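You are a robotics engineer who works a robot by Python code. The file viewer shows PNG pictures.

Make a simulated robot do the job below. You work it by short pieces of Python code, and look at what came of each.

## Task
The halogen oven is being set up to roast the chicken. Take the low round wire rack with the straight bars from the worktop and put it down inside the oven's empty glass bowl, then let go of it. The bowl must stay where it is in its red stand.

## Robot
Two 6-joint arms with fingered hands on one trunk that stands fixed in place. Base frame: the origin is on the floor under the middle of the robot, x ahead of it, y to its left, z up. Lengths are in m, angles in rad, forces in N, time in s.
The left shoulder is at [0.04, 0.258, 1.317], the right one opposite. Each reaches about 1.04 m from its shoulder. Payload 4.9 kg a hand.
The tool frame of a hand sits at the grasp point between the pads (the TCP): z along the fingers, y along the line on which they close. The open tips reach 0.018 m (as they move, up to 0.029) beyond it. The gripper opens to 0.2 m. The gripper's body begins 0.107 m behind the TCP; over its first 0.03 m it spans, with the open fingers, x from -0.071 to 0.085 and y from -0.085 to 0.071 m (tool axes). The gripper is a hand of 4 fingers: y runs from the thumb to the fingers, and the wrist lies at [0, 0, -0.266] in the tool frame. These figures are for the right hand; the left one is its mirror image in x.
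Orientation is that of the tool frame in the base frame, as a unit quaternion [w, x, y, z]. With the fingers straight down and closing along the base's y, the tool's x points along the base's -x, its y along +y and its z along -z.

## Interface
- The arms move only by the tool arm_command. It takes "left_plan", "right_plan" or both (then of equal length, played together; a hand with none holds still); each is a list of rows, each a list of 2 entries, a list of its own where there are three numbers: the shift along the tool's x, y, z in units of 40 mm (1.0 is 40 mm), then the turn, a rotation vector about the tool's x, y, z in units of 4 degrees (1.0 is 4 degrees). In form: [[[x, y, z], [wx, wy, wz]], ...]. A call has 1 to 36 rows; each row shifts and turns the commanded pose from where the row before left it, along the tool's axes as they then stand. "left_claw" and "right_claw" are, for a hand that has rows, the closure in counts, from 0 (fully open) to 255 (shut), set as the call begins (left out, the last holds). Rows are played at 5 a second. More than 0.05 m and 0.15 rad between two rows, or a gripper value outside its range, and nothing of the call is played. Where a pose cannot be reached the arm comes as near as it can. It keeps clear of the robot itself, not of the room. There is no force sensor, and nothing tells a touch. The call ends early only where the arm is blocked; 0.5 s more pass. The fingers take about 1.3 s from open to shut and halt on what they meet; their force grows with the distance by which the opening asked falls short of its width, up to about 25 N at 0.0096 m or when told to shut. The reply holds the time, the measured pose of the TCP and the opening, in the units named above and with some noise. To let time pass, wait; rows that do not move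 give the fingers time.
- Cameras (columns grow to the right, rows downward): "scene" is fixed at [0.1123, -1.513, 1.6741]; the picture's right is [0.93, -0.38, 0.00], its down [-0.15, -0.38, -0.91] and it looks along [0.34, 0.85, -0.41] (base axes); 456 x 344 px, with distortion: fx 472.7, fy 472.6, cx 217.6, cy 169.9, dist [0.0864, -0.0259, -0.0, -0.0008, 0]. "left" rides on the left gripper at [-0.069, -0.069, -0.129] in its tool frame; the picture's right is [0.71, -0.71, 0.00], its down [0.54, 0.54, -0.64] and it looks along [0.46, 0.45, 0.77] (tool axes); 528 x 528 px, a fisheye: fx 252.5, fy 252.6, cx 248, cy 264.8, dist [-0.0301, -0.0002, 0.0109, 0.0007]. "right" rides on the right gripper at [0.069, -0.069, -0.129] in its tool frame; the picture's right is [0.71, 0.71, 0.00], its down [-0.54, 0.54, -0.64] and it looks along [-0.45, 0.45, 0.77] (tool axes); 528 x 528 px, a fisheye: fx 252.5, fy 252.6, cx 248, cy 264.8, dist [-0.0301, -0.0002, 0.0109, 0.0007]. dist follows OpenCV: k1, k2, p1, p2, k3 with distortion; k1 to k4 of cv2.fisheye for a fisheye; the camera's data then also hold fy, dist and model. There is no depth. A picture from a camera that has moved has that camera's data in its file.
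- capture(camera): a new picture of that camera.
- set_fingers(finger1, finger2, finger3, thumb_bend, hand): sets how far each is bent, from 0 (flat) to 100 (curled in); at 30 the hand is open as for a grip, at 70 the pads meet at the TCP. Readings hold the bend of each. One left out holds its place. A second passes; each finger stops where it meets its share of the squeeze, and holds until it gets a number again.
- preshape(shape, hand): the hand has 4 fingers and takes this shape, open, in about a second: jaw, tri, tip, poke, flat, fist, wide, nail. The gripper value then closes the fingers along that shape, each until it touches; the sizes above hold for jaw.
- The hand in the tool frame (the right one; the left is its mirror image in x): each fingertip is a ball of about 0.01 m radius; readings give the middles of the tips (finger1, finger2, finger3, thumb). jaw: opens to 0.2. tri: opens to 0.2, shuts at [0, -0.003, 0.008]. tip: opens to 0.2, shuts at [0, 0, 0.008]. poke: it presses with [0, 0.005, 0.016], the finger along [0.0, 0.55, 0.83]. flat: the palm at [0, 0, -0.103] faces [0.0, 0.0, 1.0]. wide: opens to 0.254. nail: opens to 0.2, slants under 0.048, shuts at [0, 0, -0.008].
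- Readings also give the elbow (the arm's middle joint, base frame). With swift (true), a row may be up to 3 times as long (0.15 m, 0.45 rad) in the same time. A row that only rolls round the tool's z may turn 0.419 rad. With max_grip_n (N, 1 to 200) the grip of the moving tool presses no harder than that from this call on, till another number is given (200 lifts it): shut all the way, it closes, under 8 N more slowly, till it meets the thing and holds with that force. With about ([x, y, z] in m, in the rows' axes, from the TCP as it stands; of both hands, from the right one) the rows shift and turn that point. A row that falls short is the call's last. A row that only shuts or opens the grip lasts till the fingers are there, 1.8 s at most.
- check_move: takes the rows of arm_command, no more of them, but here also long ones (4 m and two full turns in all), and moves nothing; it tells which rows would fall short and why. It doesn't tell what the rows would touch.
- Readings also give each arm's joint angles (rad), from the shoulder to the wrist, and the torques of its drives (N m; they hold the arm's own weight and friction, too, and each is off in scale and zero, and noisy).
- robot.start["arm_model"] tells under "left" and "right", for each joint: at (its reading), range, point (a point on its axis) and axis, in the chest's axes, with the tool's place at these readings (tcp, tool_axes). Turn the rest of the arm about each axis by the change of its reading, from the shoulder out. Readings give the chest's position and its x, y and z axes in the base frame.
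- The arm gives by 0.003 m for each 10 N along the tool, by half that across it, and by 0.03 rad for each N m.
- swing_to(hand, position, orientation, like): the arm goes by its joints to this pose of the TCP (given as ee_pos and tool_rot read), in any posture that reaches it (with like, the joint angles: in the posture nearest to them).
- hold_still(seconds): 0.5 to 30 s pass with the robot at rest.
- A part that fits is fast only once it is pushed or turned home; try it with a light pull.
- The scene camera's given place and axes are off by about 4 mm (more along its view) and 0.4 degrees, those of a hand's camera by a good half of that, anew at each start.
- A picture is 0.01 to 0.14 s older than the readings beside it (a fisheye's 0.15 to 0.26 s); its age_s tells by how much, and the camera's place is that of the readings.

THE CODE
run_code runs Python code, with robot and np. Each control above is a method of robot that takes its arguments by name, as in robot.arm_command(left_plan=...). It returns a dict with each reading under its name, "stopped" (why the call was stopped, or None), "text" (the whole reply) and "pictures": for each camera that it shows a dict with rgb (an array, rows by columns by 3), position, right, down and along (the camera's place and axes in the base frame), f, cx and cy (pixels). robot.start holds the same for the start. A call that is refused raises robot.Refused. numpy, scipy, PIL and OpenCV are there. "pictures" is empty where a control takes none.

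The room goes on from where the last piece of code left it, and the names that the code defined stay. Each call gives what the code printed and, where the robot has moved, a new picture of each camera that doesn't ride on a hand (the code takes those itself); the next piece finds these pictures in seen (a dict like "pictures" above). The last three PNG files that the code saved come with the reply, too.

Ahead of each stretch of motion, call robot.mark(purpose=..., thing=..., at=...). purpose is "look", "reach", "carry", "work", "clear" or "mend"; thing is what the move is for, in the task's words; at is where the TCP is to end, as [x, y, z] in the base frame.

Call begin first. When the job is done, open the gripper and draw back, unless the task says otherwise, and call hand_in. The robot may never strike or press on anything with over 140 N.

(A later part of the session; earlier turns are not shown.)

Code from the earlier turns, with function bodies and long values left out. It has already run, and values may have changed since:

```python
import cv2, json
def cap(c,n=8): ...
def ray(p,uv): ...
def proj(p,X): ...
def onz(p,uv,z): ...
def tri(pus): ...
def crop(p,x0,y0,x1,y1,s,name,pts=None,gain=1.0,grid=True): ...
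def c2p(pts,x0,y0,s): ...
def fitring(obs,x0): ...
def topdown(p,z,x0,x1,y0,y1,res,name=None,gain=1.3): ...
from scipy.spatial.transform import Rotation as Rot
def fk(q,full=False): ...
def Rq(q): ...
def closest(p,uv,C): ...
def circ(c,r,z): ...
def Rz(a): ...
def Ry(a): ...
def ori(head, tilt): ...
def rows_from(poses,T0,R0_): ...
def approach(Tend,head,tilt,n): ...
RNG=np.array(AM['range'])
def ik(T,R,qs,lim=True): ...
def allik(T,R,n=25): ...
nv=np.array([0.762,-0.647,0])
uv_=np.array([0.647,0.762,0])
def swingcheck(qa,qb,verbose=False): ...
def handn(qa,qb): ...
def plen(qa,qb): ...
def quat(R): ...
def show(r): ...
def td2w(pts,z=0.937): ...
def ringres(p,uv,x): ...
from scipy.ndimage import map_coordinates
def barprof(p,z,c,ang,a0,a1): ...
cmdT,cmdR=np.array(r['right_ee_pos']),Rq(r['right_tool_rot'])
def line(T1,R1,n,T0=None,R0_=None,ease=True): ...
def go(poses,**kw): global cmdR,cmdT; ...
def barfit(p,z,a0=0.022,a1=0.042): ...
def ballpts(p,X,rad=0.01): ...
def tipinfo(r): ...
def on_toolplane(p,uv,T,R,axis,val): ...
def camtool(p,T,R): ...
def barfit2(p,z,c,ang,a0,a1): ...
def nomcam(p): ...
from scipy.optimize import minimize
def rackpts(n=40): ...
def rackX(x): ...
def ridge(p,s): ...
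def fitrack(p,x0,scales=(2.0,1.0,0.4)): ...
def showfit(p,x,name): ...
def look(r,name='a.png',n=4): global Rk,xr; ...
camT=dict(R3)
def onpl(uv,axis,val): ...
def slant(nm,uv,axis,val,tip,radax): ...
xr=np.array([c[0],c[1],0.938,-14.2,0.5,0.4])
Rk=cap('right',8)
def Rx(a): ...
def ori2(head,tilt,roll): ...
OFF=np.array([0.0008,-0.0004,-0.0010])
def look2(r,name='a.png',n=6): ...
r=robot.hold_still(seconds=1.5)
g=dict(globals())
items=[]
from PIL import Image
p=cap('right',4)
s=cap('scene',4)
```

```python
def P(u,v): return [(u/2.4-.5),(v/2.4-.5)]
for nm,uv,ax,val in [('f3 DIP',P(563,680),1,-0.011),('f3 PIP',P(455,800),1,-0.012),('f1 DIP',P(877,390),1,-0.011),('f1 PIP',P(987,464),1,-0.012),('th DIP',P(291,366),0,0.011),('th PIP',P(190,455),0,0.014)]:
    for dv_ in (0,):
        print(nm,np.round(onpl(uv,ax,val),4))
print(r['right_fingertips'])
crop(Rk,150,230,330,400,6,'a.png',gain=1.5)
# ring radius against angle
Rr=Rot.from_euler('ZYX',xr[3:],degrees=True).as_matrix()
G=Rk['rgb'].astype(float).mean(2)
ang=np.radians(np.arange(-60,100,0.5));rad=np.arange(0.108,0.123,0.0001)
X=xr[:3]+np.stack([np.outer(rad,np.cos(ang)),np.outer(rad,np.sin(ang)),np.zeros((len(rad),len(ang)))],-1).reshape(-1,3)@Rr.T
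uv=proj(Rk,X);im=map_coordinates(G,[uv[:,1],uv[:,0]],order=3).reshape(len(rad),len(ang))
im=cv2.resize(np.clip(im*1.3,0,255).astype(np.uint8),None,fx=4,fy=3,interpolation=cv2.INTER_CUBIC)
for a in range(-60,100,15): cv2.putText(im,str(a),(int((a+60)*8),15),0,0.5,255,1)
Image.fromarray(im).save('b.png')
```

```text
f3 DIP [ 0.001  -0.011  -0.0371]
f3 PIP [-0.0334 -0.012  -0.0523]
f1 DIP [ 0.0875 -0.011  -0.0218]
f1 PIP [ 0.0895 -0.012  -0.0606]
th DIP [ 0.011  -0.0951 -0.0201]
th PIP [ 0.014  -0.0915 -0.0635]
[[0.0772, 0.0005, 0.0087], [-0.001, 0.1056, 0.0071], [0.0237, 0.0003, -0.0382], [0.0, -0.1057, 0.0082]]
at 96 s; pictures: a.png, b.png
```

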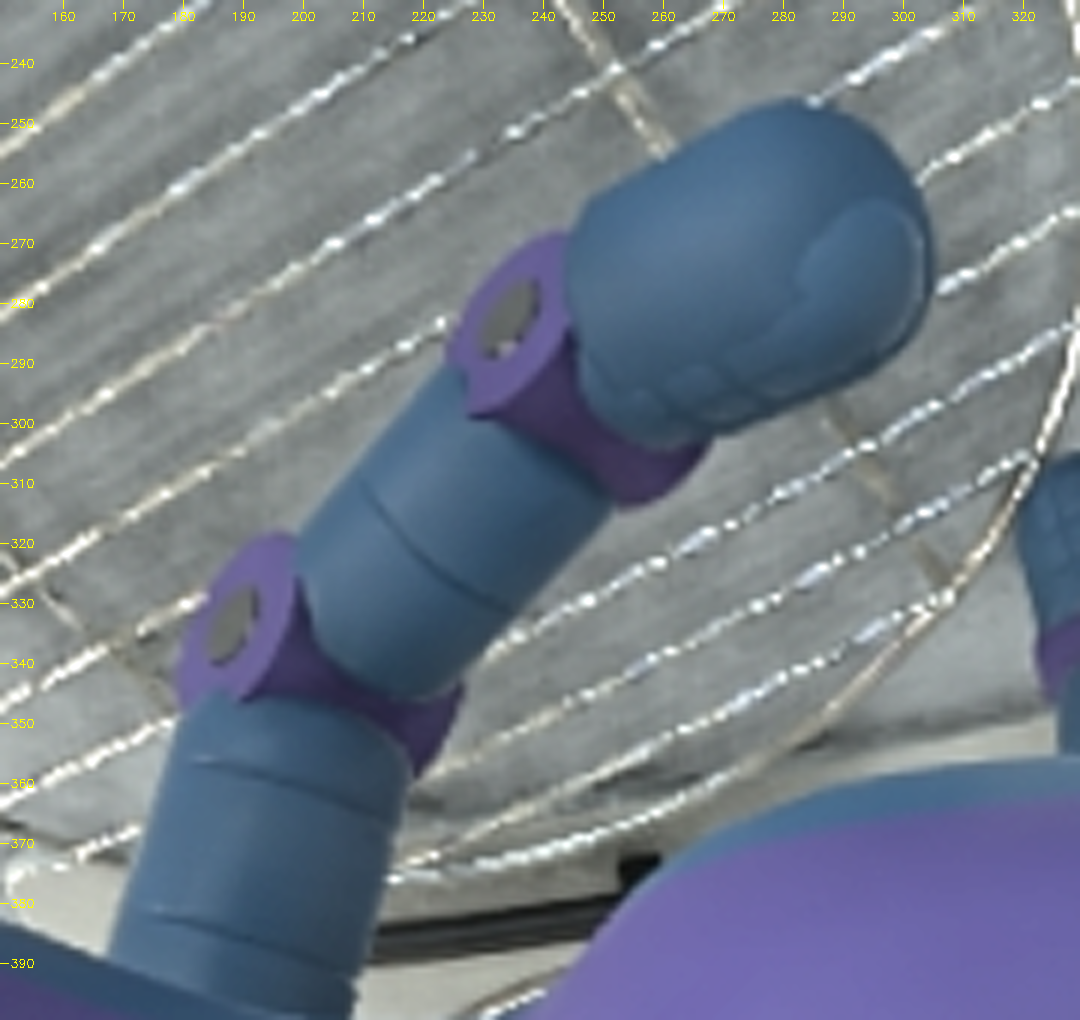

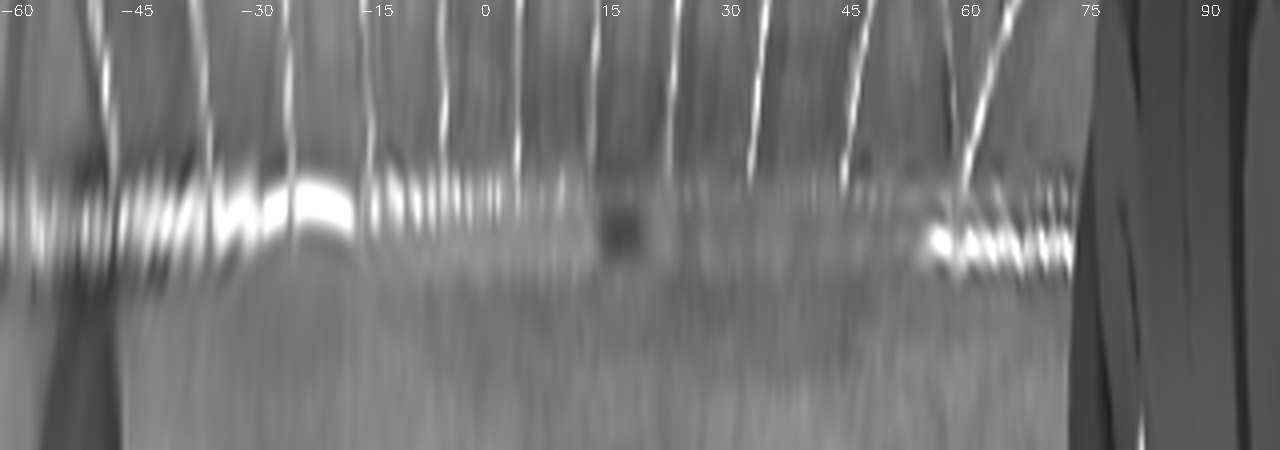

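```python
S=cap('scene',10);S['cx']-=1.2
def nu(n,u,z): return np.r_[n*nv[:2]+u*uv_[:2],z]
pts=[((255,0,0),proj(S,[nu(n,-0.232,0.911) for n in np.arange(0.72,1.1,0.02)])),((0,255,0),proj(S,[[0.496,-0.725,0.9355],[0.496,-0.725,0.911]]))]
crop(S,170,270,300,344,9,'a.png',pts,gain=1.6)
pts=[((255,0,0),proj(Rk,[nu(n,-0.232,0.911) for n in np.arange(0.72,1.3,0.02)])),((0,255,0),proj(Rk,[[0.496,-0.725,0.9355],[0.496,-0.725,0.911]]))]
crop(Rk,130,310,480,420,4,'b.png',pts,gain=1.4)
```

```text
at 96 s; pictures: a.png, b.png
```

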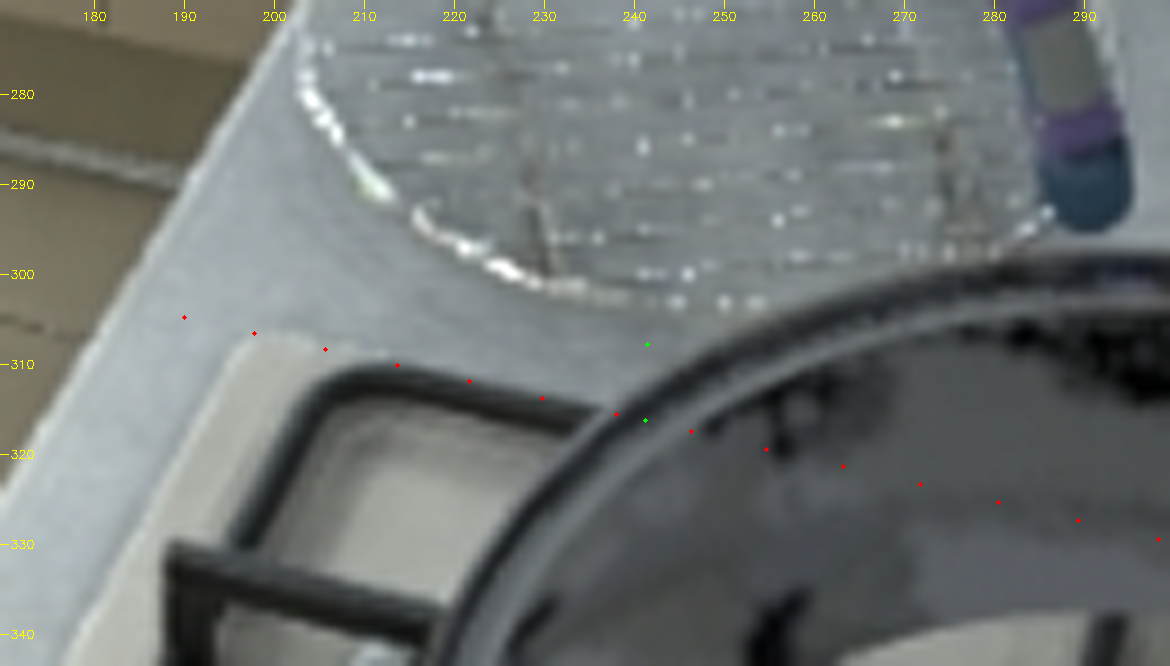

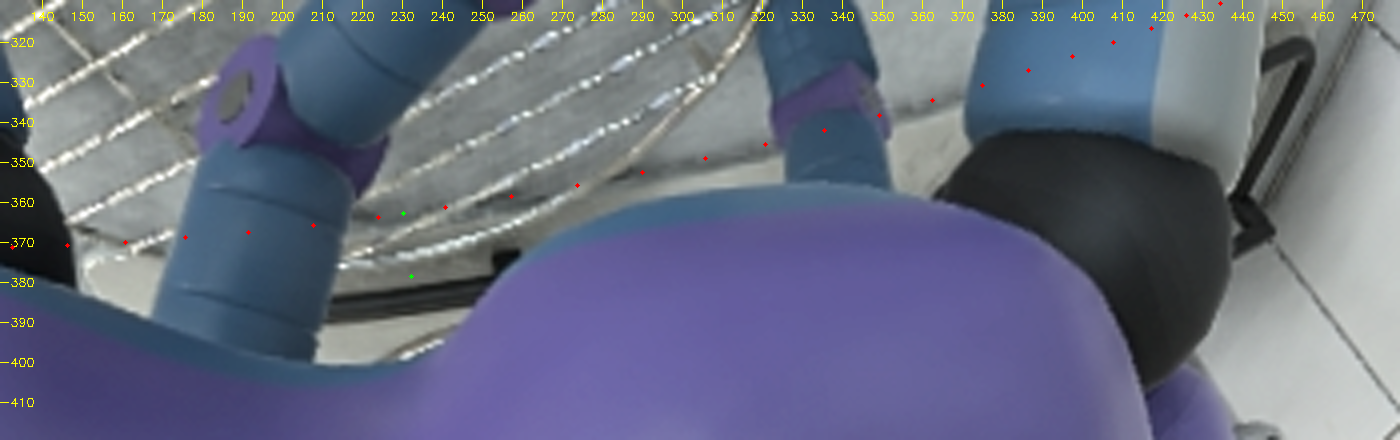

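```python
def uz(p,uv):
    d=ray(p,uv)[0];o=p['position'];return np.array([o@np.r_[uv_[:2],0],o[2]]),np.array([d@np.r_[uv_[:2],0],d[2]])
o1,d1=uz(S,[226,314]);o2,d2=uz(Rk,[230,385.5])
t=np.linalg.solve(np.c_[d1,-d2],o2-o1);print('support frame u,z',o1+t[0]*d1)
o1,d1=uz(S,[203,307.3]);o2,d2=uz(Rk,[290,352])
t=np.linalg.solve(np.c_[d1,-d2],o2-o1);print('hob edge u,z',o1+t[0]*d1)
q=np.array(r['right_joint angles'])
for h in (-15,-7,0):
  for g_ in (30,34):
    hd=np.array([np.cos(np.radians(h)),np.sin(np.radians(h)),0]);lf=np.array([-hd[1],hd[0],0])
    for a,z in ((0.06,1.015),(0.045,0.938)):
        T=np.r_[xr[:2],z]-a*hd;qq,e=ik(T,ori(h,g_),q)
        f2=T-0.12*lf
        print(h,g_,T.round(3),qq.round(2),round(e,4),'f2 u',(f2[:2]@uv_[:2]).round(4))
print(RNG)
```

```text
support frame u,z [-0.25463313  0.92844688]
hob edge u,z [-0.23048425  0.91115244]
-15 30 [ 0.511 -0.605  1.015] [-0.16  1.57  0.    1.86  1.59 -1.31  2.6 ] 0.0618 f2 u -0.2389
-15 30 [ 0.526 -0.609  0.938] [-0.37  1.57  0.    1.82  1.38 -1.    2.57] 0.0353 f2 u -0.2324
-15 34 [ 0.511 -0.605  1.015] [-0.18  1.57  0.    1.89  1.48 -1.26  2.66] 0.0722 f2 u -0.2389
-15 34 [ 0.526 -0.609  0.938] [-0.4   1.57  0.    1.85  1.25 -0.93  2.65] 0.044 f2 u -0.2324
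-7 30 [ 0.51  -0.613  1.015] [-0.15  1.57  0.    1.77  1.71 -1.27  2.32] 0.0696 f2 u -0.238
-7 30 [ 0.525 -0.615  0.938] [-0.36  1.57  0.    1.75  1.52 -0.93  2.27] 0.0422 f2 u -0.2297
-7 34 [ 0.51  -0.613  1.015] [-0.17  1.57  0.    1.79  1.63 -1.2   2.35] 0.0816 f2 u -0.238
-7 34 [ 0.525 -0.615  0.938] [-0.39  1.57  0.    1.77  1.42 -0.85  2.32] 0.0522 f2 u -0.2297
0 30 [ 0.509 -0.621  1.015] [-0.15  1.57  0.    1.69  1.84 -1.24  2.05] 0.0724 f2 u -0.235
0 30 [ 0.524 -0.621  0.938] [-0.36  1.57  0.    1.69  1.68 -0.9   1.98] 0.0446 f2 u -0.2253
0 34 [ 0.509 -0.621  1.015] [-0.16  1.57  0.    1.69  1.79 -1.16  2.04] 0.0849 f2 u -0.235
0 34 [ 0.524 -0.621  0.938] [-0.39  1.57  0.    1.69  1.63 -0.8   1.97] 0.0552 f2 u -0.2253
[[-1.15192  2.96706]
 [-0.40143  2.56563]
 [ 0.       0.     ]
 [ 0.03491  2.51327]
 [-2.86234  2.86234]
 [-2.86234  2.86234]
 [-3.00197  3.00197]]
at 96 s; pictures: none, as the robot has not moved
```

```python
H=xr[3]+67.5;G_=32
def hv(h): return np.array([np.cos(np.radians(h)),np.sin(np.radians(h)),0])
rc=np.r_[xr[:2],0]
way=[((0.61,-0.632,1.04),15,16),((0.575,-0.655,1.03),35,25),(rc-0.058*hv(H)+[0,0,0.975],H,G_),(rc-0.045*hv(H)+[0,0,0.938],H,G_),(rc-0.045*hv(H)+[0,0,0.96],H,G_),
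((0.565,-0.635,1.03),48,32),((0.62,-0.58,1.12),38,32),((0.69,-0.49,1.165),26,31),((0.78,-0.36,1.175),10,28),((0.858,-0.254,1.18),0,22),((0.858,-0.254,1.12),0,17),((0.858,-0.254,1.0),0,15),((0.858,-0.254,1.0),0,13)]
q=np.array(r['right_joint angles']);T0=cmdT;h0,g0=0,14
for T,h,g_ in way:
    T=np.array(T,float)
    for s in np.linspace(0.25,1,4):
        q,e=ik(T0+(T-T0)*s,ori(h0+(h-h0)*s,g0+(g_-g0)*s),q)
    W=T-0.266*ori(h,g_)[:,2]
    print(T.round(3),round(h,1),g_,q.round(2),round(e,4),'wrist',W.round(3),np.linalg.norm(W-[0.041,-0.258,1.316]).round(3))
    T0,h0,g0=T,h,g_
```

```text
[ 0.61  -0.632  1.04 ] 15 16 [ 0.53  0.97  0.    1.39  1.76 -2.16  1.93] 0.0 wrist [ 0.539 -0.651  1.296] 0.635
[ 0.575 -0.655  1.03 ] 35 25 [ 0.26  1.24  0.    1.36  2.05 -1.75  1.31] 0.0 wrist [ 0.483 -0.719  1.271] 0.641
[ 0.534 -0.667  0.975] 52.6 32 [ 0.1   1.28  0.    1.21  2.31 -1.68  0.77] 0.0 wrist [ 0.448 -0.779  1.201] 0.671
[ 0.542 -0.657  0.938] 52.6 32 [ 0.14  1.18  0.    1.19  2.21 -1.68  0.76] 0.0 wrist [ 0.456 -0.769  1.164] 0.676
[ 0.542 -0.657  0.96 ] 52.6 32 [ 0.13  1.22  0.    1.21  2.25 -1.69  0.79] 0.0 wrist [ 0.456 -0.769  1.186] 0.671
[ 0.565 -0.635  1.03 ] 48 32 [ 0.19  1.29  0.    1.33  2.26 -1.7   1.  ] 0.0 wrist [ 0.471 -0.74   1.256] 0.648
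[ 0.62 -0.58  1.12] 38 32 [ 0.51  1.11  0.    1.45  2.08 -1.95  1.51] 0.0 wrist [ 0.509 -0.667  1.346] 0.622
[ 0.69  -0.49   1.165] 26 31 [ 0.78  0.75  0.    1.51  1.8  -2.28  2.02] 0.0 wrist [ 0.567 -0.55   1.393] 0.606
[ 0.78  -0.36   1.175] 10 28 [ 0.99  0.26  0.    1.39  1.26 -2.44  2.33] 0.0 wrist [ 0.657 -0.382  1.41 ] 0.635
[ 0.858 -0.254  1.18 ] 0 22 [ 1.27 -0.01  0.    0.88  0.77 -2.2   2.35] 0.0 wrist [ 0.758 -0.254  1.427] 0.726
[ 0.858 -0.254  1.12 ] 0 17 [ 1.26 -0.01  0.    0.75  0.73 -2.12  2.31] 0.0 wrist [ 0.78  -0.254  1.374] 0.742
[ 0.858 -0.254  1.   ] 0 15 [ 1.15 -0.01  0.    0.66  0.6  -1.88  2.18] 0.0 wrist [ 0.789 -0.254  1.257] 0.75
[ 0.858 -0.254  1.   ] 0 13 [ 1.21 -0.01  0.    0.56  0.59 -1.86  2.17] 0.0 wrist [ 0.798 -0.254  1.259] 0.759
at 96 s; pictures: none, as the robot has not moved
```

```python
Tg=rc-0.045*hv(H)+[0,0,0.938]
robot.mark(purpose="mend",thing="low round wire rack",at=[float(v) for v in Tg])
T1=np.array([0.605,-0.634,1.04]);R1_=ori(18,17)
ps=line(T1,R1_,6)
zs=[0.982,1.002,1.018,1.030,1.037,1.04]
ps=[(np.r_[T[:2],z],R) for (T,R),z in zip(ps,zs)]
r=go(ps,right_claw=34,max_grip_n=14)
pw=cap('right',4)
r=robot.set_fingers(finger3=88,hand='right');show(r)
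p=cap('right',4)
Image.fromarray(np.hstack([pw['rgb'],p['rgb']])).resize((1584,792),Image.LANCZOS).save('a.png')
```

```text
t 97.4 stopped None pos [0.6062, -0.6368, 1.0399] rot [-0.024, 0.977, 0.153, 0.146] gap 0.2186 wide bend [24.0, 24.0, 24.0, 23.0]
 tips [[0.12, -0.0001, 0.0029], [0.0003, 0.1193, 0.0012], [-0.1198, 0.0001, 0.0022], [0.0004, -0.1201, 0.0017]]
 q [0.513, 0.997, 0.0, 1.381, 1.785, -2.112, 1.85] tau [21.59, 18.99, -0.04, 7.23, 0.33, 0.42, -0.07]
 err [ 0.0012 -0.0028 -0.0001] [ 0.13  0.02 -0.18]
t 98.7 stopped None pos [0.6064, -0.6366, 1.0396] rot [-0.025, 0.977, 0.152, 0.146] gap 0.1544 fingers bend [24.0, 24.0, 37.0, 22.0]
 tips [[0.12, -0.0001, 0.0029], [0.0003, 0.1193, 0.0012], [-0.0917, -0.0001, 0.0109], [0.0004, -0.1201, 0.0017]]
 q [0.513, 0.995, 0.0, 1.379, 1.785, -2.114, 1.852] tau [20.78, 19.09, -0.12, 7.58, 0.25, 0.41, -0.01]
at 99 s; pictures: scene, a.png
```

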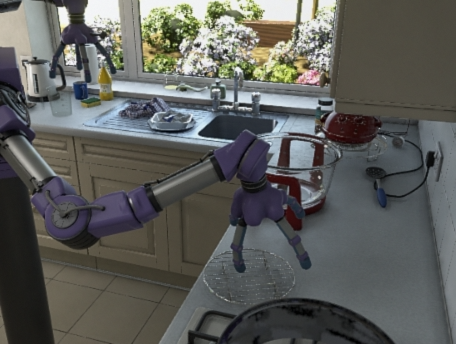

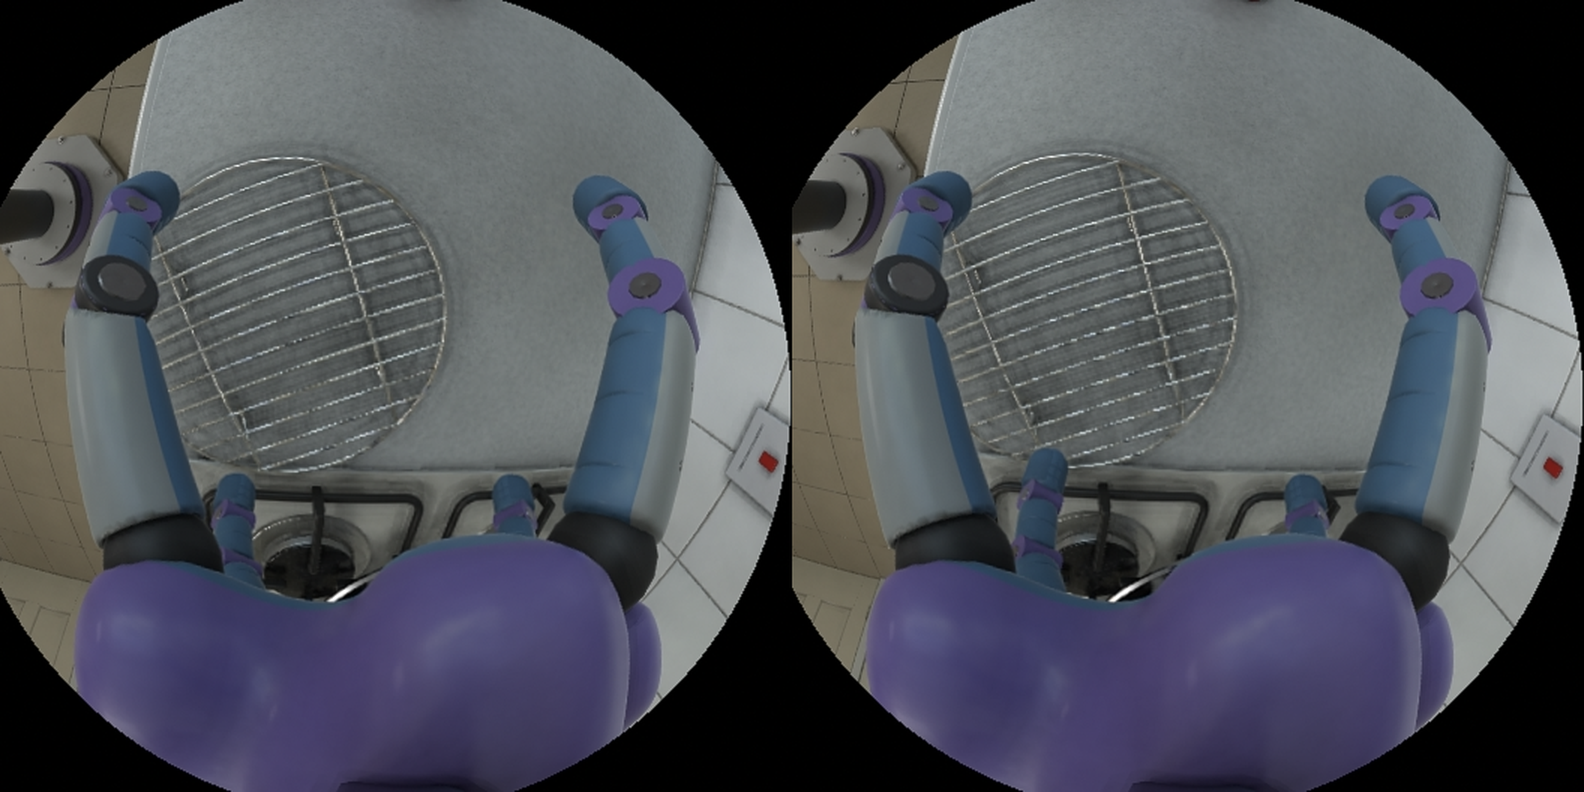

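```python
T2=rc-0.056*hv(H)+[0,0.002,0.978]
ps=line(T2,ori(H,G_),16)
z0=cmdT[2];n=len(ps)
ps=[(np.r_[T[:2],z0+(T2[2]-z0)*((lambda s:3*s**2-2*s**3)(((i+1)/n)**1.5))],R) for i,(T,R) in enumerate(ps)]
r=go(ps+[ps[-1]]*2)
try: del rel
except: pass
look2(r,'a.png',8)
```

```text
t 102.8 stopped None pos [0.5373, -0.6662, 0.9769] rot [-0.124, 0.862, 0.425, 0.246] gap 0.1544 fingers bend [24.0, 24.0, 79.0, 33.0]
 tips [[0.12, -0.0001, 0.0029], [0.0003, 0.1193, 0.0012], [0.0028, -0.0002, -0.0138], [0.0004, -0.1201, 0.0017]]
 q [0.138, 1.257, 0.0, 1.201, 2.293, -1.719, 0.796] tau [16.2, 26.39, -0.19, 4.4, 0.89, 0.52, -0.01]
 err [ 0.0021 -0.0029 -0.0011] [ 0.15  0.22 -0.06]
 rack [  0.5699  -0.6187   0.9376 -15.4073  -0.321   -0.2269] score 11.42
 tips in rack frame f2 [ 0.0923 -0.0985  0.0369] th [-0.1295 -0.0084  0.0393] f1 [0.0207 0.0408 0.1004]
   f1 d [0.0303 0.0344 0.1004] radius 0.0458 above plane 0.1004
   f2 d [ 0.0627 -0.1193  0.0378] radius 0.135 above plane 0.0369
   f3 d [-0.0357 -0.0514  0.0524] radius 0.0626 above plane 0.0523
   th d [-0.1272  0.0265  0.0386] radius 0.1297 above plane 0.0393
   rack normal [-0.004  0.005  1.   ]
at 103 s; pictures: scene, a.png
```

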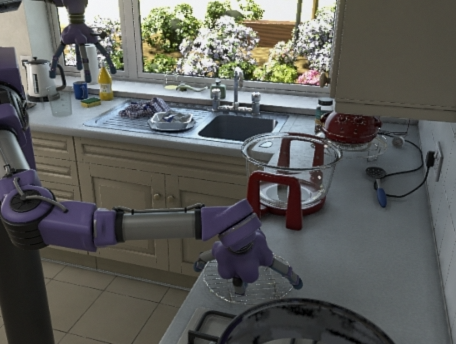

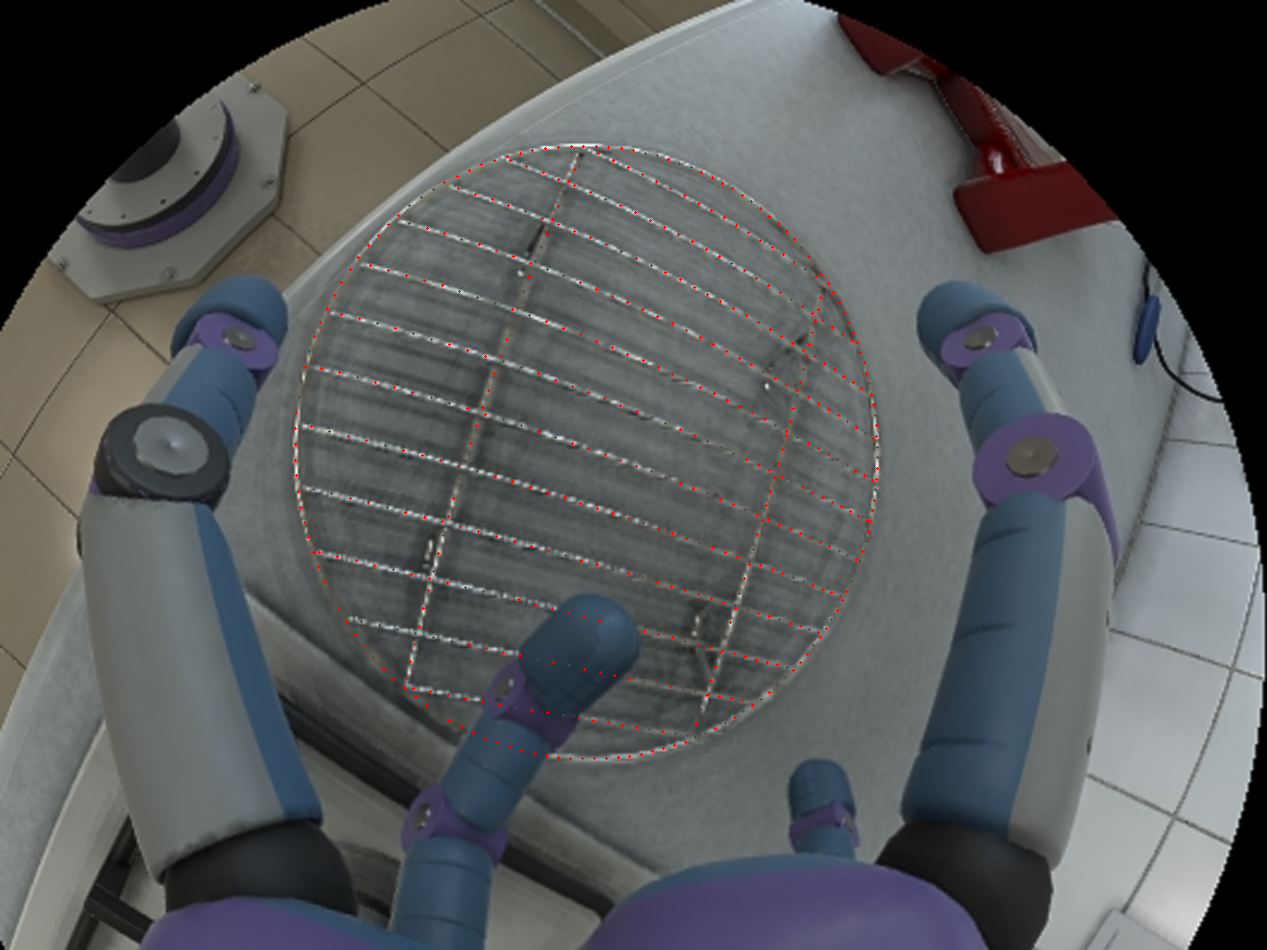

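```python
for nm,uv,ax,val,k in [('f1 DIP',P(979,337),1,-0.008,0),('th DIP',P(236,339),0,0.008,3),('f3 DIP',P(505,690),1,-0.008,2),('f3 PIP',P(423,817),1,-0.0095,2)]:
    slant(nm,uv,ax,val,r['right_fingertips'][k],0 if ax==1 else 1)
def tipsW(r):
    T,R=np.array(r['right_ee_pos']),Rq(r['right_tool_rot']);return T+np.array(r['right_fingertips'])@R.T
def ballring(p,C,rad=0.01,n=36):
    d=C-p['position'];d/=np.linalg.norm(d);e1=np.cross(d,[0,0,1]);e1/=np.linalg.norm(e1);e2=np.cross(d,e1)
    t=np.linspace(0,2*np.pi,n,endpoint=False);return proj(p,C+rad*(np.outer(np.cos(t),e1)+np.outer(np.sin(t),e2)))
Rk=cap('right',10)
tp=tipsW(r)
crop(Rk,60,100,140,180,8,'a.png',[((255,0,0),ballring(Rk,tp[3]))],gain=1.4)
crop(Rk,305,300,385,380,8,'b.png',[((255,0,0),ballring(Rk,tp[1]))],gain=1.4)
crop(Rk,365,100,445,180,8,'c.png',[((255,0,0),ballring(Rk,tp[0]))],gain=1.4)
Image.fromarray(np.hstack([np.array(Image.open(f)) for f in ('a.png','b.png','c.png')])).save('a.png')
import os;os.remove('b.png');os.remove('c.png')
```

```text
f1 DIP [ 0.1124 -0.008  -0.0242] len 0.0281 slant -15.7
th DIP [ 0.008  -0.1094 -0.0195] len 0.0237 slant -26.8
f3 DIP [-0.0253 -0.008  -0.0195] len 0.0287 slant 78.5
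f3 PIP [-0.0531 -0.0095 -0.0475] len 0.0653 slant 58.9
at 103 s; pictures: a.png
```

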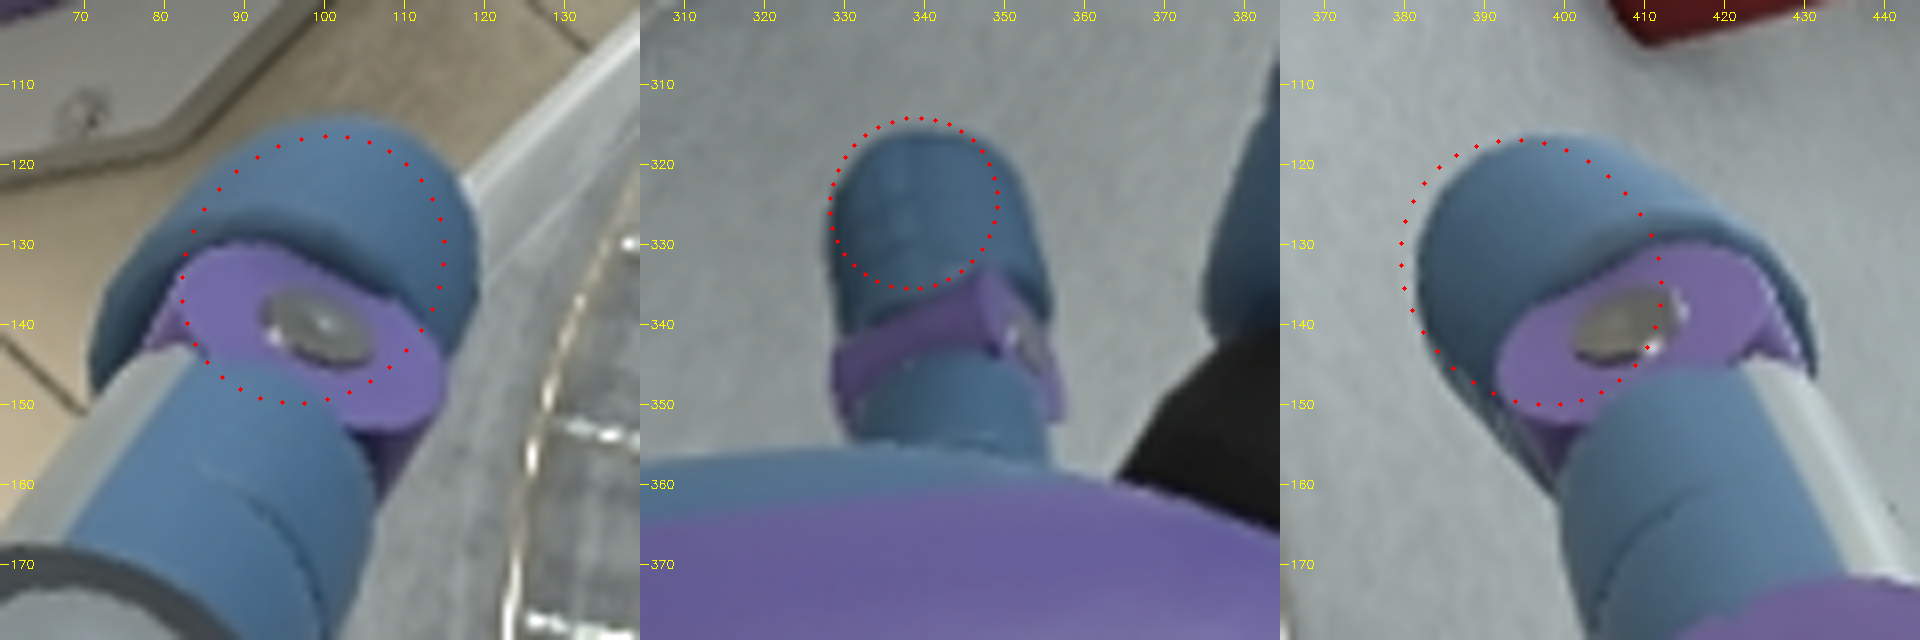

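```python
rr=robot.capture(camera='right');print(rr['text'][:900])
Rk=cap('right',10)
crop(Rk,30,100,150,230,7,'a.png',gain=1.4)
crop(pw,30,100,150,230,7,'b.png',gain=1.4)
Image.fromarray(np.hstack([np.array(Image.open(f)) for f in ('b.png','a.png')])).save('a.png');os.remove('b.png')
```

```text
taken
at 103 s; pictures: a.png
```

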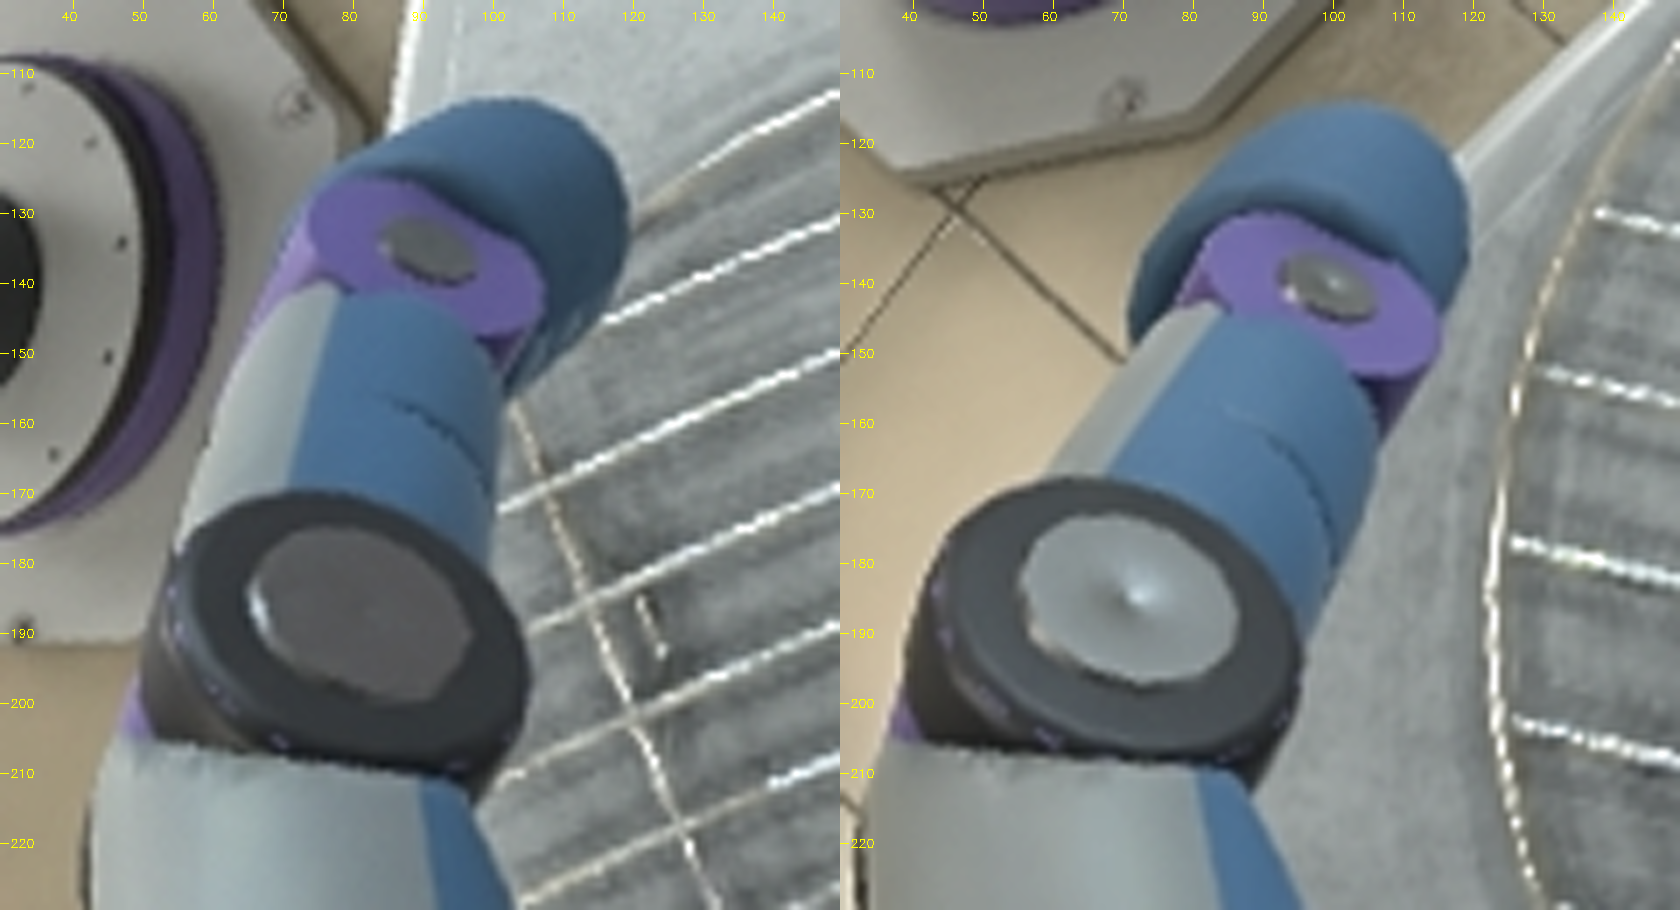

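```python
tp=tipsW(r)
imgs=[]
for k,(x0,y0) in zip((3,1,0,2),((70,100),(310,300),(370,100),(215,235))):
    crop(Rk,x0,y0,x0+60,y0+60,8,'t.png',[((255,0,0),ballring(Rk,tp[k],0.011))],gain=1.4);imgs.append(np.array(Image.open('t.png')))
os.remove('t.png');Image.fromarray(np.hstack(imgs)).save('a.png')
T,R=np.array(r['right_ee_pos']),Rq(r['right_tool_rot'])
print(R.T@(Rk['position']-T),R.T@Rk['right'],R.T@Rk['down'],R.T@Rk['along'])
print({k:camT[k] for k in ('position','right','down','along')})
print(proj(Rk,tp))
```

```text
[ 0.0696086  -0.06941561 -0.13016699] [ 7.08358173e-01  7.05922598e-01 -6.97118035e-05] [-0.54140721  0.54318091 -0.64180233] [-0.45295937  0.45457501  0.76699268]
{'position': array([ 0.069, -0.069, -0.129]), 'right': array([0.7071, 0.7071, 0.    ]), 'down': array([-0.5417,  0.5417, -0.6428]), 'along': array([-0.4545,  0.4545,  0.766 ])}
[[395.91545236 133.58466112]
 [338.75894667 324.94473966]
 [250.55589643 263.26525919]
 [ 98.62967185 133.19999394]]
at 103 s; pictures: a.png
```

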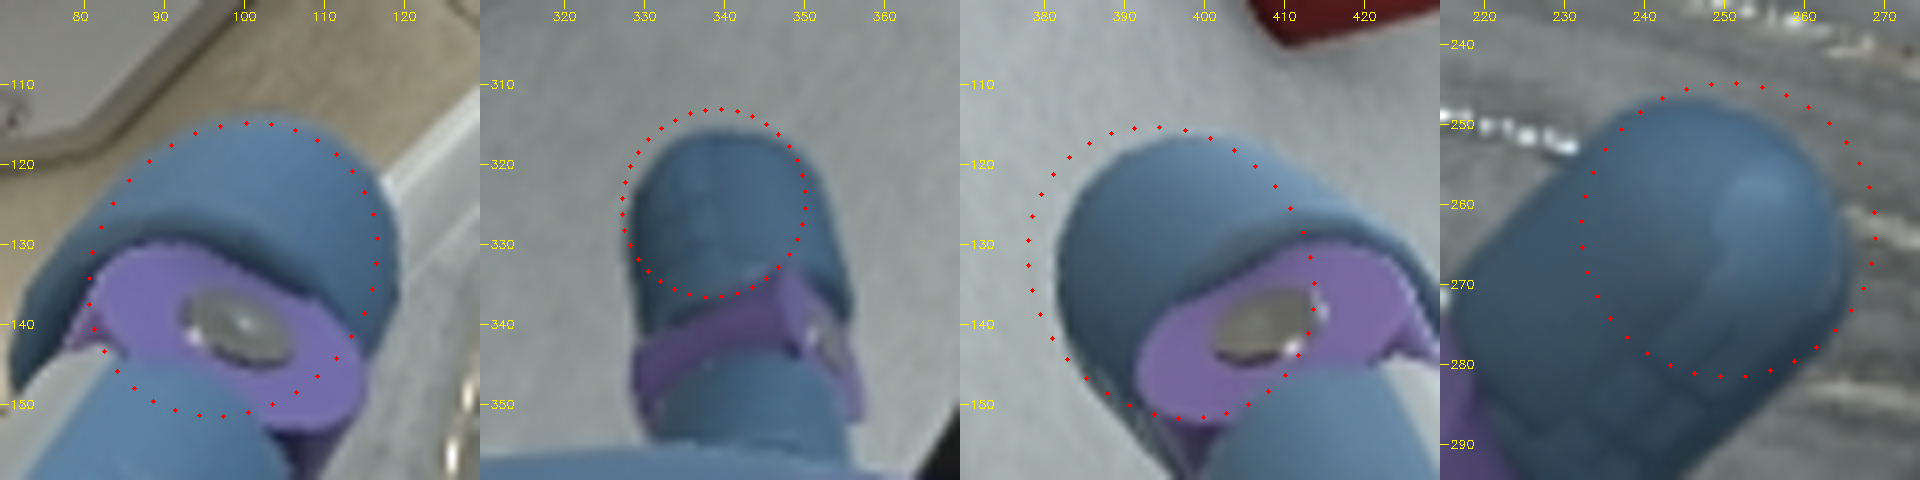

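```python
H=52.4
Rg=ori2(H,32,1.5);hd=hv(H);lf=np.array([-hd[1],hd[0],0])
C0=np.array([0.5699,-0.6187,0.9375])
a=0.054;rad=0.1282
f2w=C0-a*hd-np.sqrt(rad**2-a*a)*lf+[0,0,-0.002]
Tg=f2w-Rg@np.array([0,0.1195,0.0013])
off=np.array(r['right_ee_pos'])-cmdT;print('off',off,'Tg',Tg)
off=np.array([0.0018,-0.0026,-0.001])
print('thumb final',(Tg+Rg@np.array([0,-0.105,0.008])-C0).round(4))
ps=line(Tg-off,Rg,8)
r=go(ps+[ps[-1]]*2)
del rel
look2(r,'a.png',10)
```

```text
off [ 0.00208869 -0.00289026 -0.0011    ] Tg [ 0.53402984 -0.66010265  0.93973023]
thumb final [-0.1166  0.0261 -0.0018]
t 104.9 stopped None pos [0.5327, -0.6583, 0.9396] rot [-0.137, 0.864, 0.419, 0.242] gap 0.1547 fingers bend [24.0, 24.0, 88.0, 33.0]
 tips [[0.12, -0.0001, 0.0029], [0.0003, 0.1193, 0.0012], [0.0199, -0.0003, -0.0282], [0.0004, -0.1201, 0.0017]]
 q [0.14, 1.189, 0.0, 1.171, 2.243, -1.721, 0.784] tau [15.8, 26.34, 0.03, 5.26, 0.93, 0.59, 0.04]
 err [ 0.0005 -0.0008 -0.0011] [ 0.47  0.2  -0.1 ]
 rack [  0.5683  -0.6183   0.9371 -15.4625  -0.1557  -0.0466] score 10.51
 tips in rack frame f2 [ 0.087  -0.0923 -0.0027] th [-0.1343 -0.0015  0.0057] f1 [0.0173 0.0465 0.0641]
   f1 d [0.029  0.0403 0.0641] radius 0.0496 above plane 0.0641
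   f2 d [ 0.0593 -0.1122 -0.0024] radius 0.1269 above plane -0.0027
   f3 d [-0.0338 -0.0391  0.037 ] radius 0.0517 above plane 0.037
   th d [-0.1299  0.0344  0.0054] radius 0.1343 above plane 0.0057
   rack normal [-0.002  0.002  1.   ]
at 105 s; pictures: scene, a.png
```

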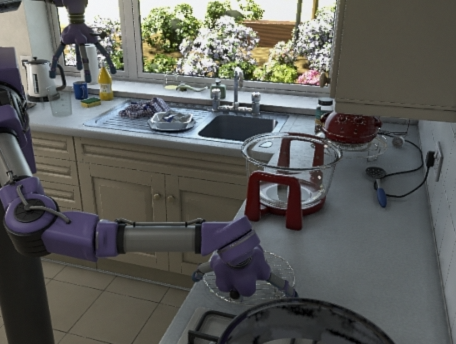

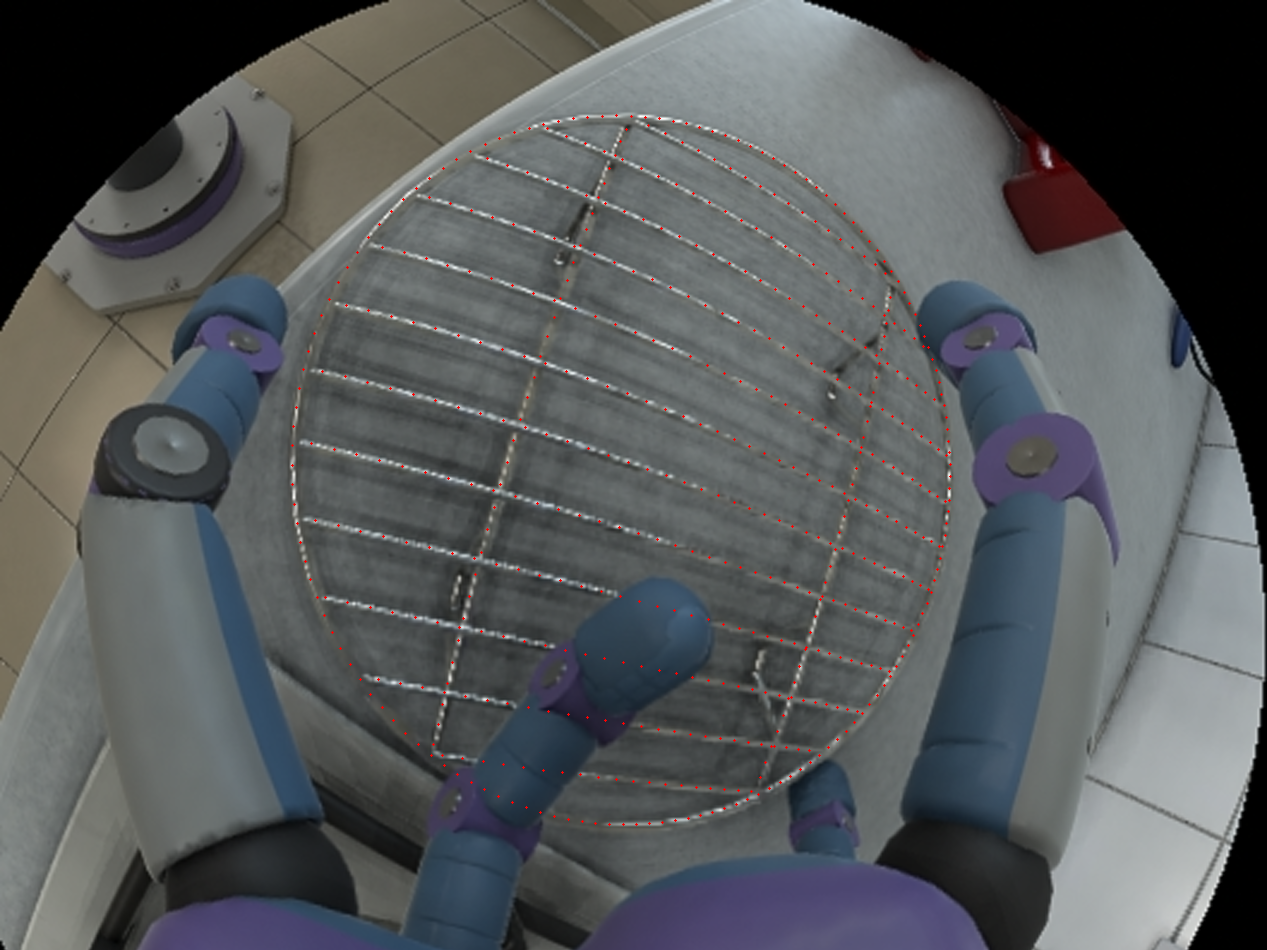

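```python
r=robot.set_fingers(thumb_bend=38,hand='right');show(r)
r=robot.hold_still(seconds=1.0);show(r)
del rel
look2(r,'a.png',10)
crop(Rk,60,110,160,210,8,'b.png',gain=1.4)
```

```text
t 106.2 stopped None pos [0.5329, -0.6582, 0.9398] rot [-0.136, 0.865, 0.419, 0.241] gap 0.132 fingers bend [24.0, 23.0, 88.0, 41.0]
 tips [[0.12, -0.0001, 0.0029], [-0.0001, 0.1217, 0.002], [0.0199, -0.0003, -0.0282], [-0.0009, -0.0855, 0.0078]]
 q [0.14, 1.189, 0.0, 1.173, 2.241, -1.719, 0.784] tau [15.33, 26.57, -0.04, 5.27, 1.09, 0.55, 0.0]
t 107.2 stopped None pos [0.5329, -0.6583, 0.9398] rot [-0.136, 0.865, 0.419, 0.241] gap 0.1359 fingers bend [24.0, 23.0, 88.0, 39.0]
 tips [[0.12, -0.0001, 0.0029], [-0.0001, 0.1217, 0.002], [0.0199, -0.0003, -0.0282], [0.0002, -0.0923, 0.0072]]
 q [0.14, 1.189, 0.0, 1.173, 2.241, -1.719, 0.784] tau [16.08, 26.32, -0.13, 4.91, 1.02, 0.41, -0.05]
 rack [  0.5789  -0.6138   0.9284 -18.2889  -2.3641   4.5948] score 1.36
 tips in rack frame f2 [ 0.0854 -0.0958  0.0098] th [-0.1151 -0.021   0.0149] f1 [0.0095 0.0457 0.0688]
   f1 d [0.0188 0.0359 0.0726] radius 0.0467 above plane 0.0688
   f2 d [ 0.0507 -0.1182  0.0056] radius 0.1283 above plane 0.0098
   f3 d [-0.0441 -0.0435  0.0458] radius 0.0576 above plane 0.0512
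   th d [-0.1166  0.0153  0.0085] radius 0.117 above plane 0.0149
   rack normal [-0.064 -0.063  0.996]
at 107 s; pictures: scene, a.png, b.png
```

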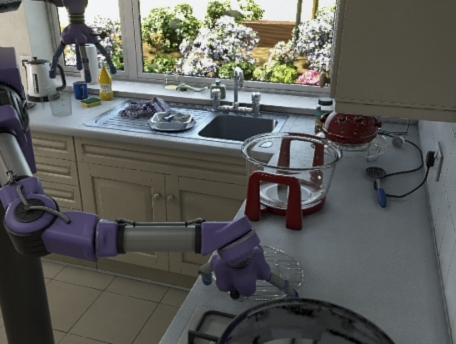

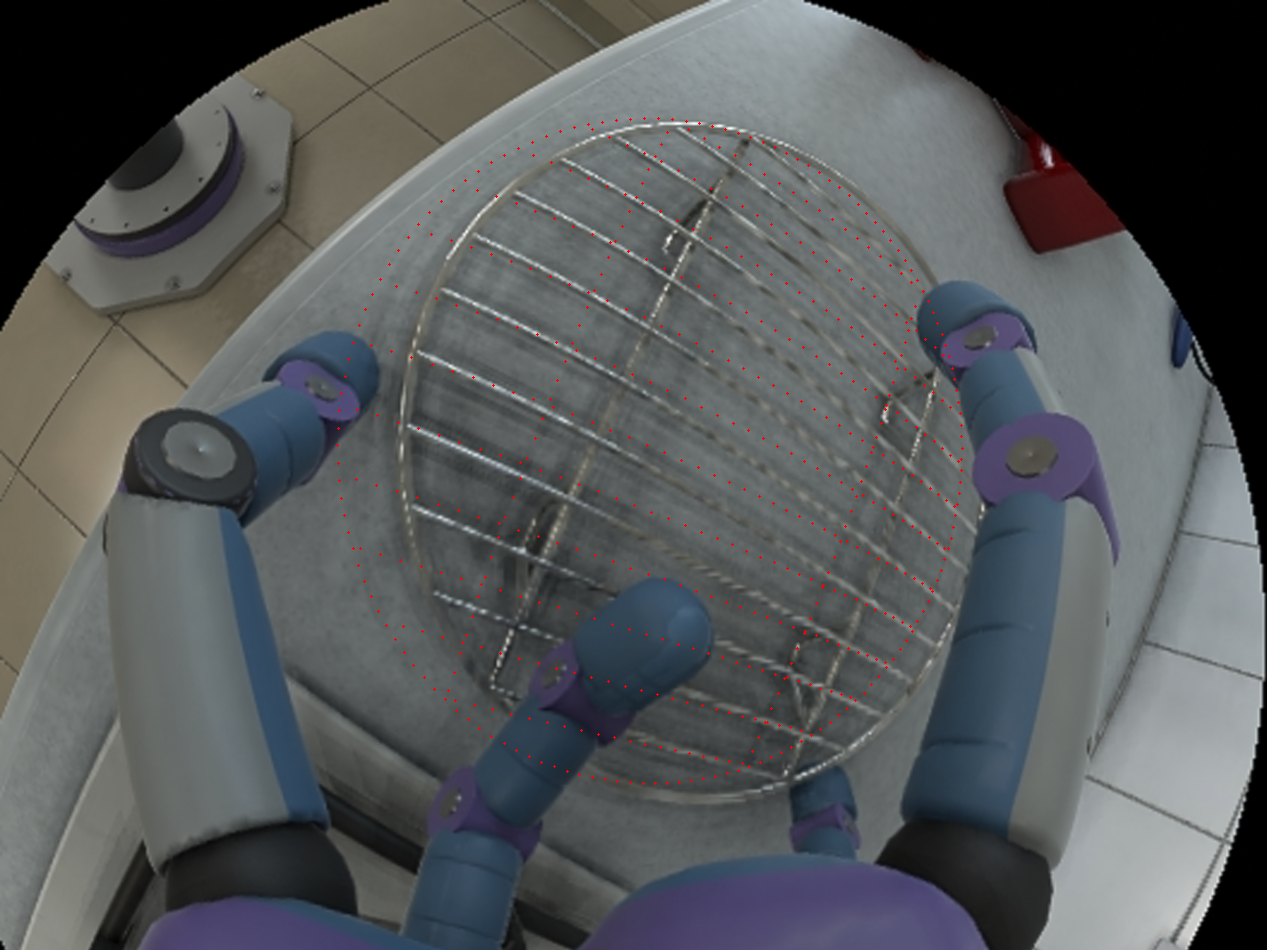

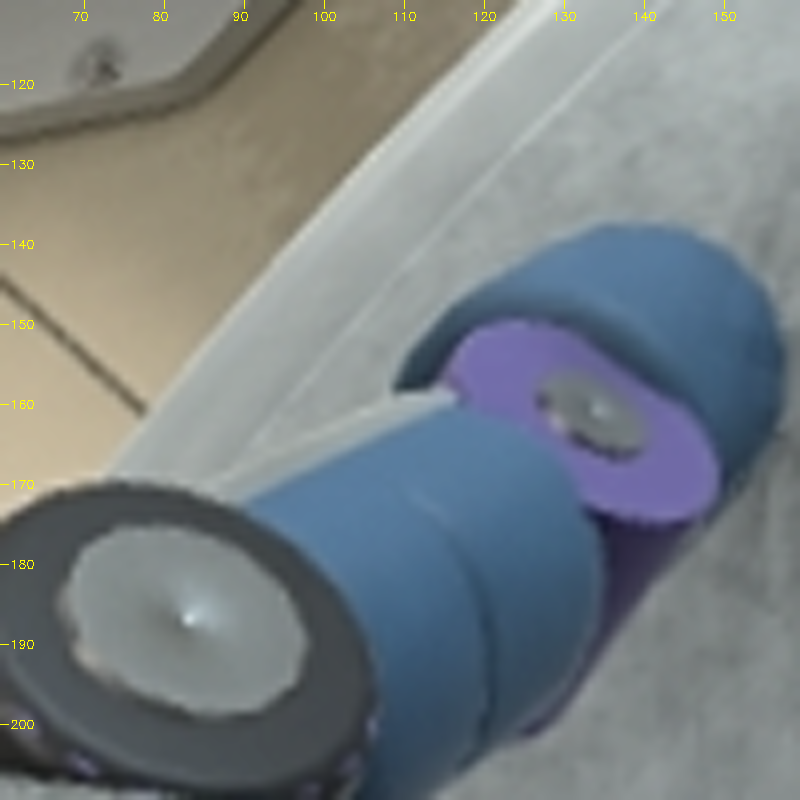

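```python
Rk=cap('right',8)
best=[]
for dx,dy in ((0.02,0.01),(0.025,0.015),(0.02,0.02),(0.03,0.01)):
    for yaw in (-22,-27,-32):
        x0=np.array([0.5683+dx,-0.6183+dy,0.9372,yaw,0,0]);M=ridge(Rk,1.5)
        def f(d):
            x=x0.copy();x[0]+=d[0]*.001;x[1]+=d[1]*.001;x[3]+=d[2]*.5
            uv=proj(Rk,rackX(x));return -map_coordinates(M,[uv[:,1],uv[:,0]],order=1).mean()
        o=minimize(f,np.zeros(3),method='Nelder-Mead',options=dict(initial_simplex=np.vstack([np.zeros(3),4*np.eye(3)])))
        x=x0.copy();x[0]+=o.x[0]*.001;x[1]+=o.x[1]*.001;x[3]+=o.x[2]*.5;best.append((o.fun,x))
best.sort(key=lambda t:t[0]);print(best[:3])
xr=best[0][1]
if 'rel' in globals(): del rel
look2(r,'a.png',8)
```

```text
[(np.float64(-3.852621551269969), array([  0.59590156,  -0.61268392,   0.9372    , -23.77180888,
         0.        ,   0.        ])), (np.float64(-2.958811685496144), array([  0.58546695,  -0.60812822,   0.9372    , -23.8066356 ,
         0.        ,   0.        ])), (np.float64(-1.5525939141422236), array([  0.59752173,  -0.60901035,   0.9372    , -20.95410293,
         0.        ,   0.        ]))]
 rack [  0.5958  -0.6127   0.9375 -23.698    0.149   -0.3422] score 8.68
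 tips in rack frame f2 [ 0.0789 -0.0956 -0.0039] th [-0.1279 -0.0407 -0.0012] f1 [-0.0124  0.0322  0.0637]
   f1 d [0.0019 0.0348 0.0635] radius 0.0345 above plane 0.0637
   f2 d [ 0.0338 -0.1193 -0.0035] radius 0.124 above plane -0.0039
   f3 d [-0.061  -0.0447  0.0367] radius 0.0759 above plane 0.0362
   th d [-0.1335  0.0141 -0.0006] radius 0.1343 above plane -0.0012
   rack normal [0.005 0.004 1.   ]
at 107 s; pictures: a.png
```

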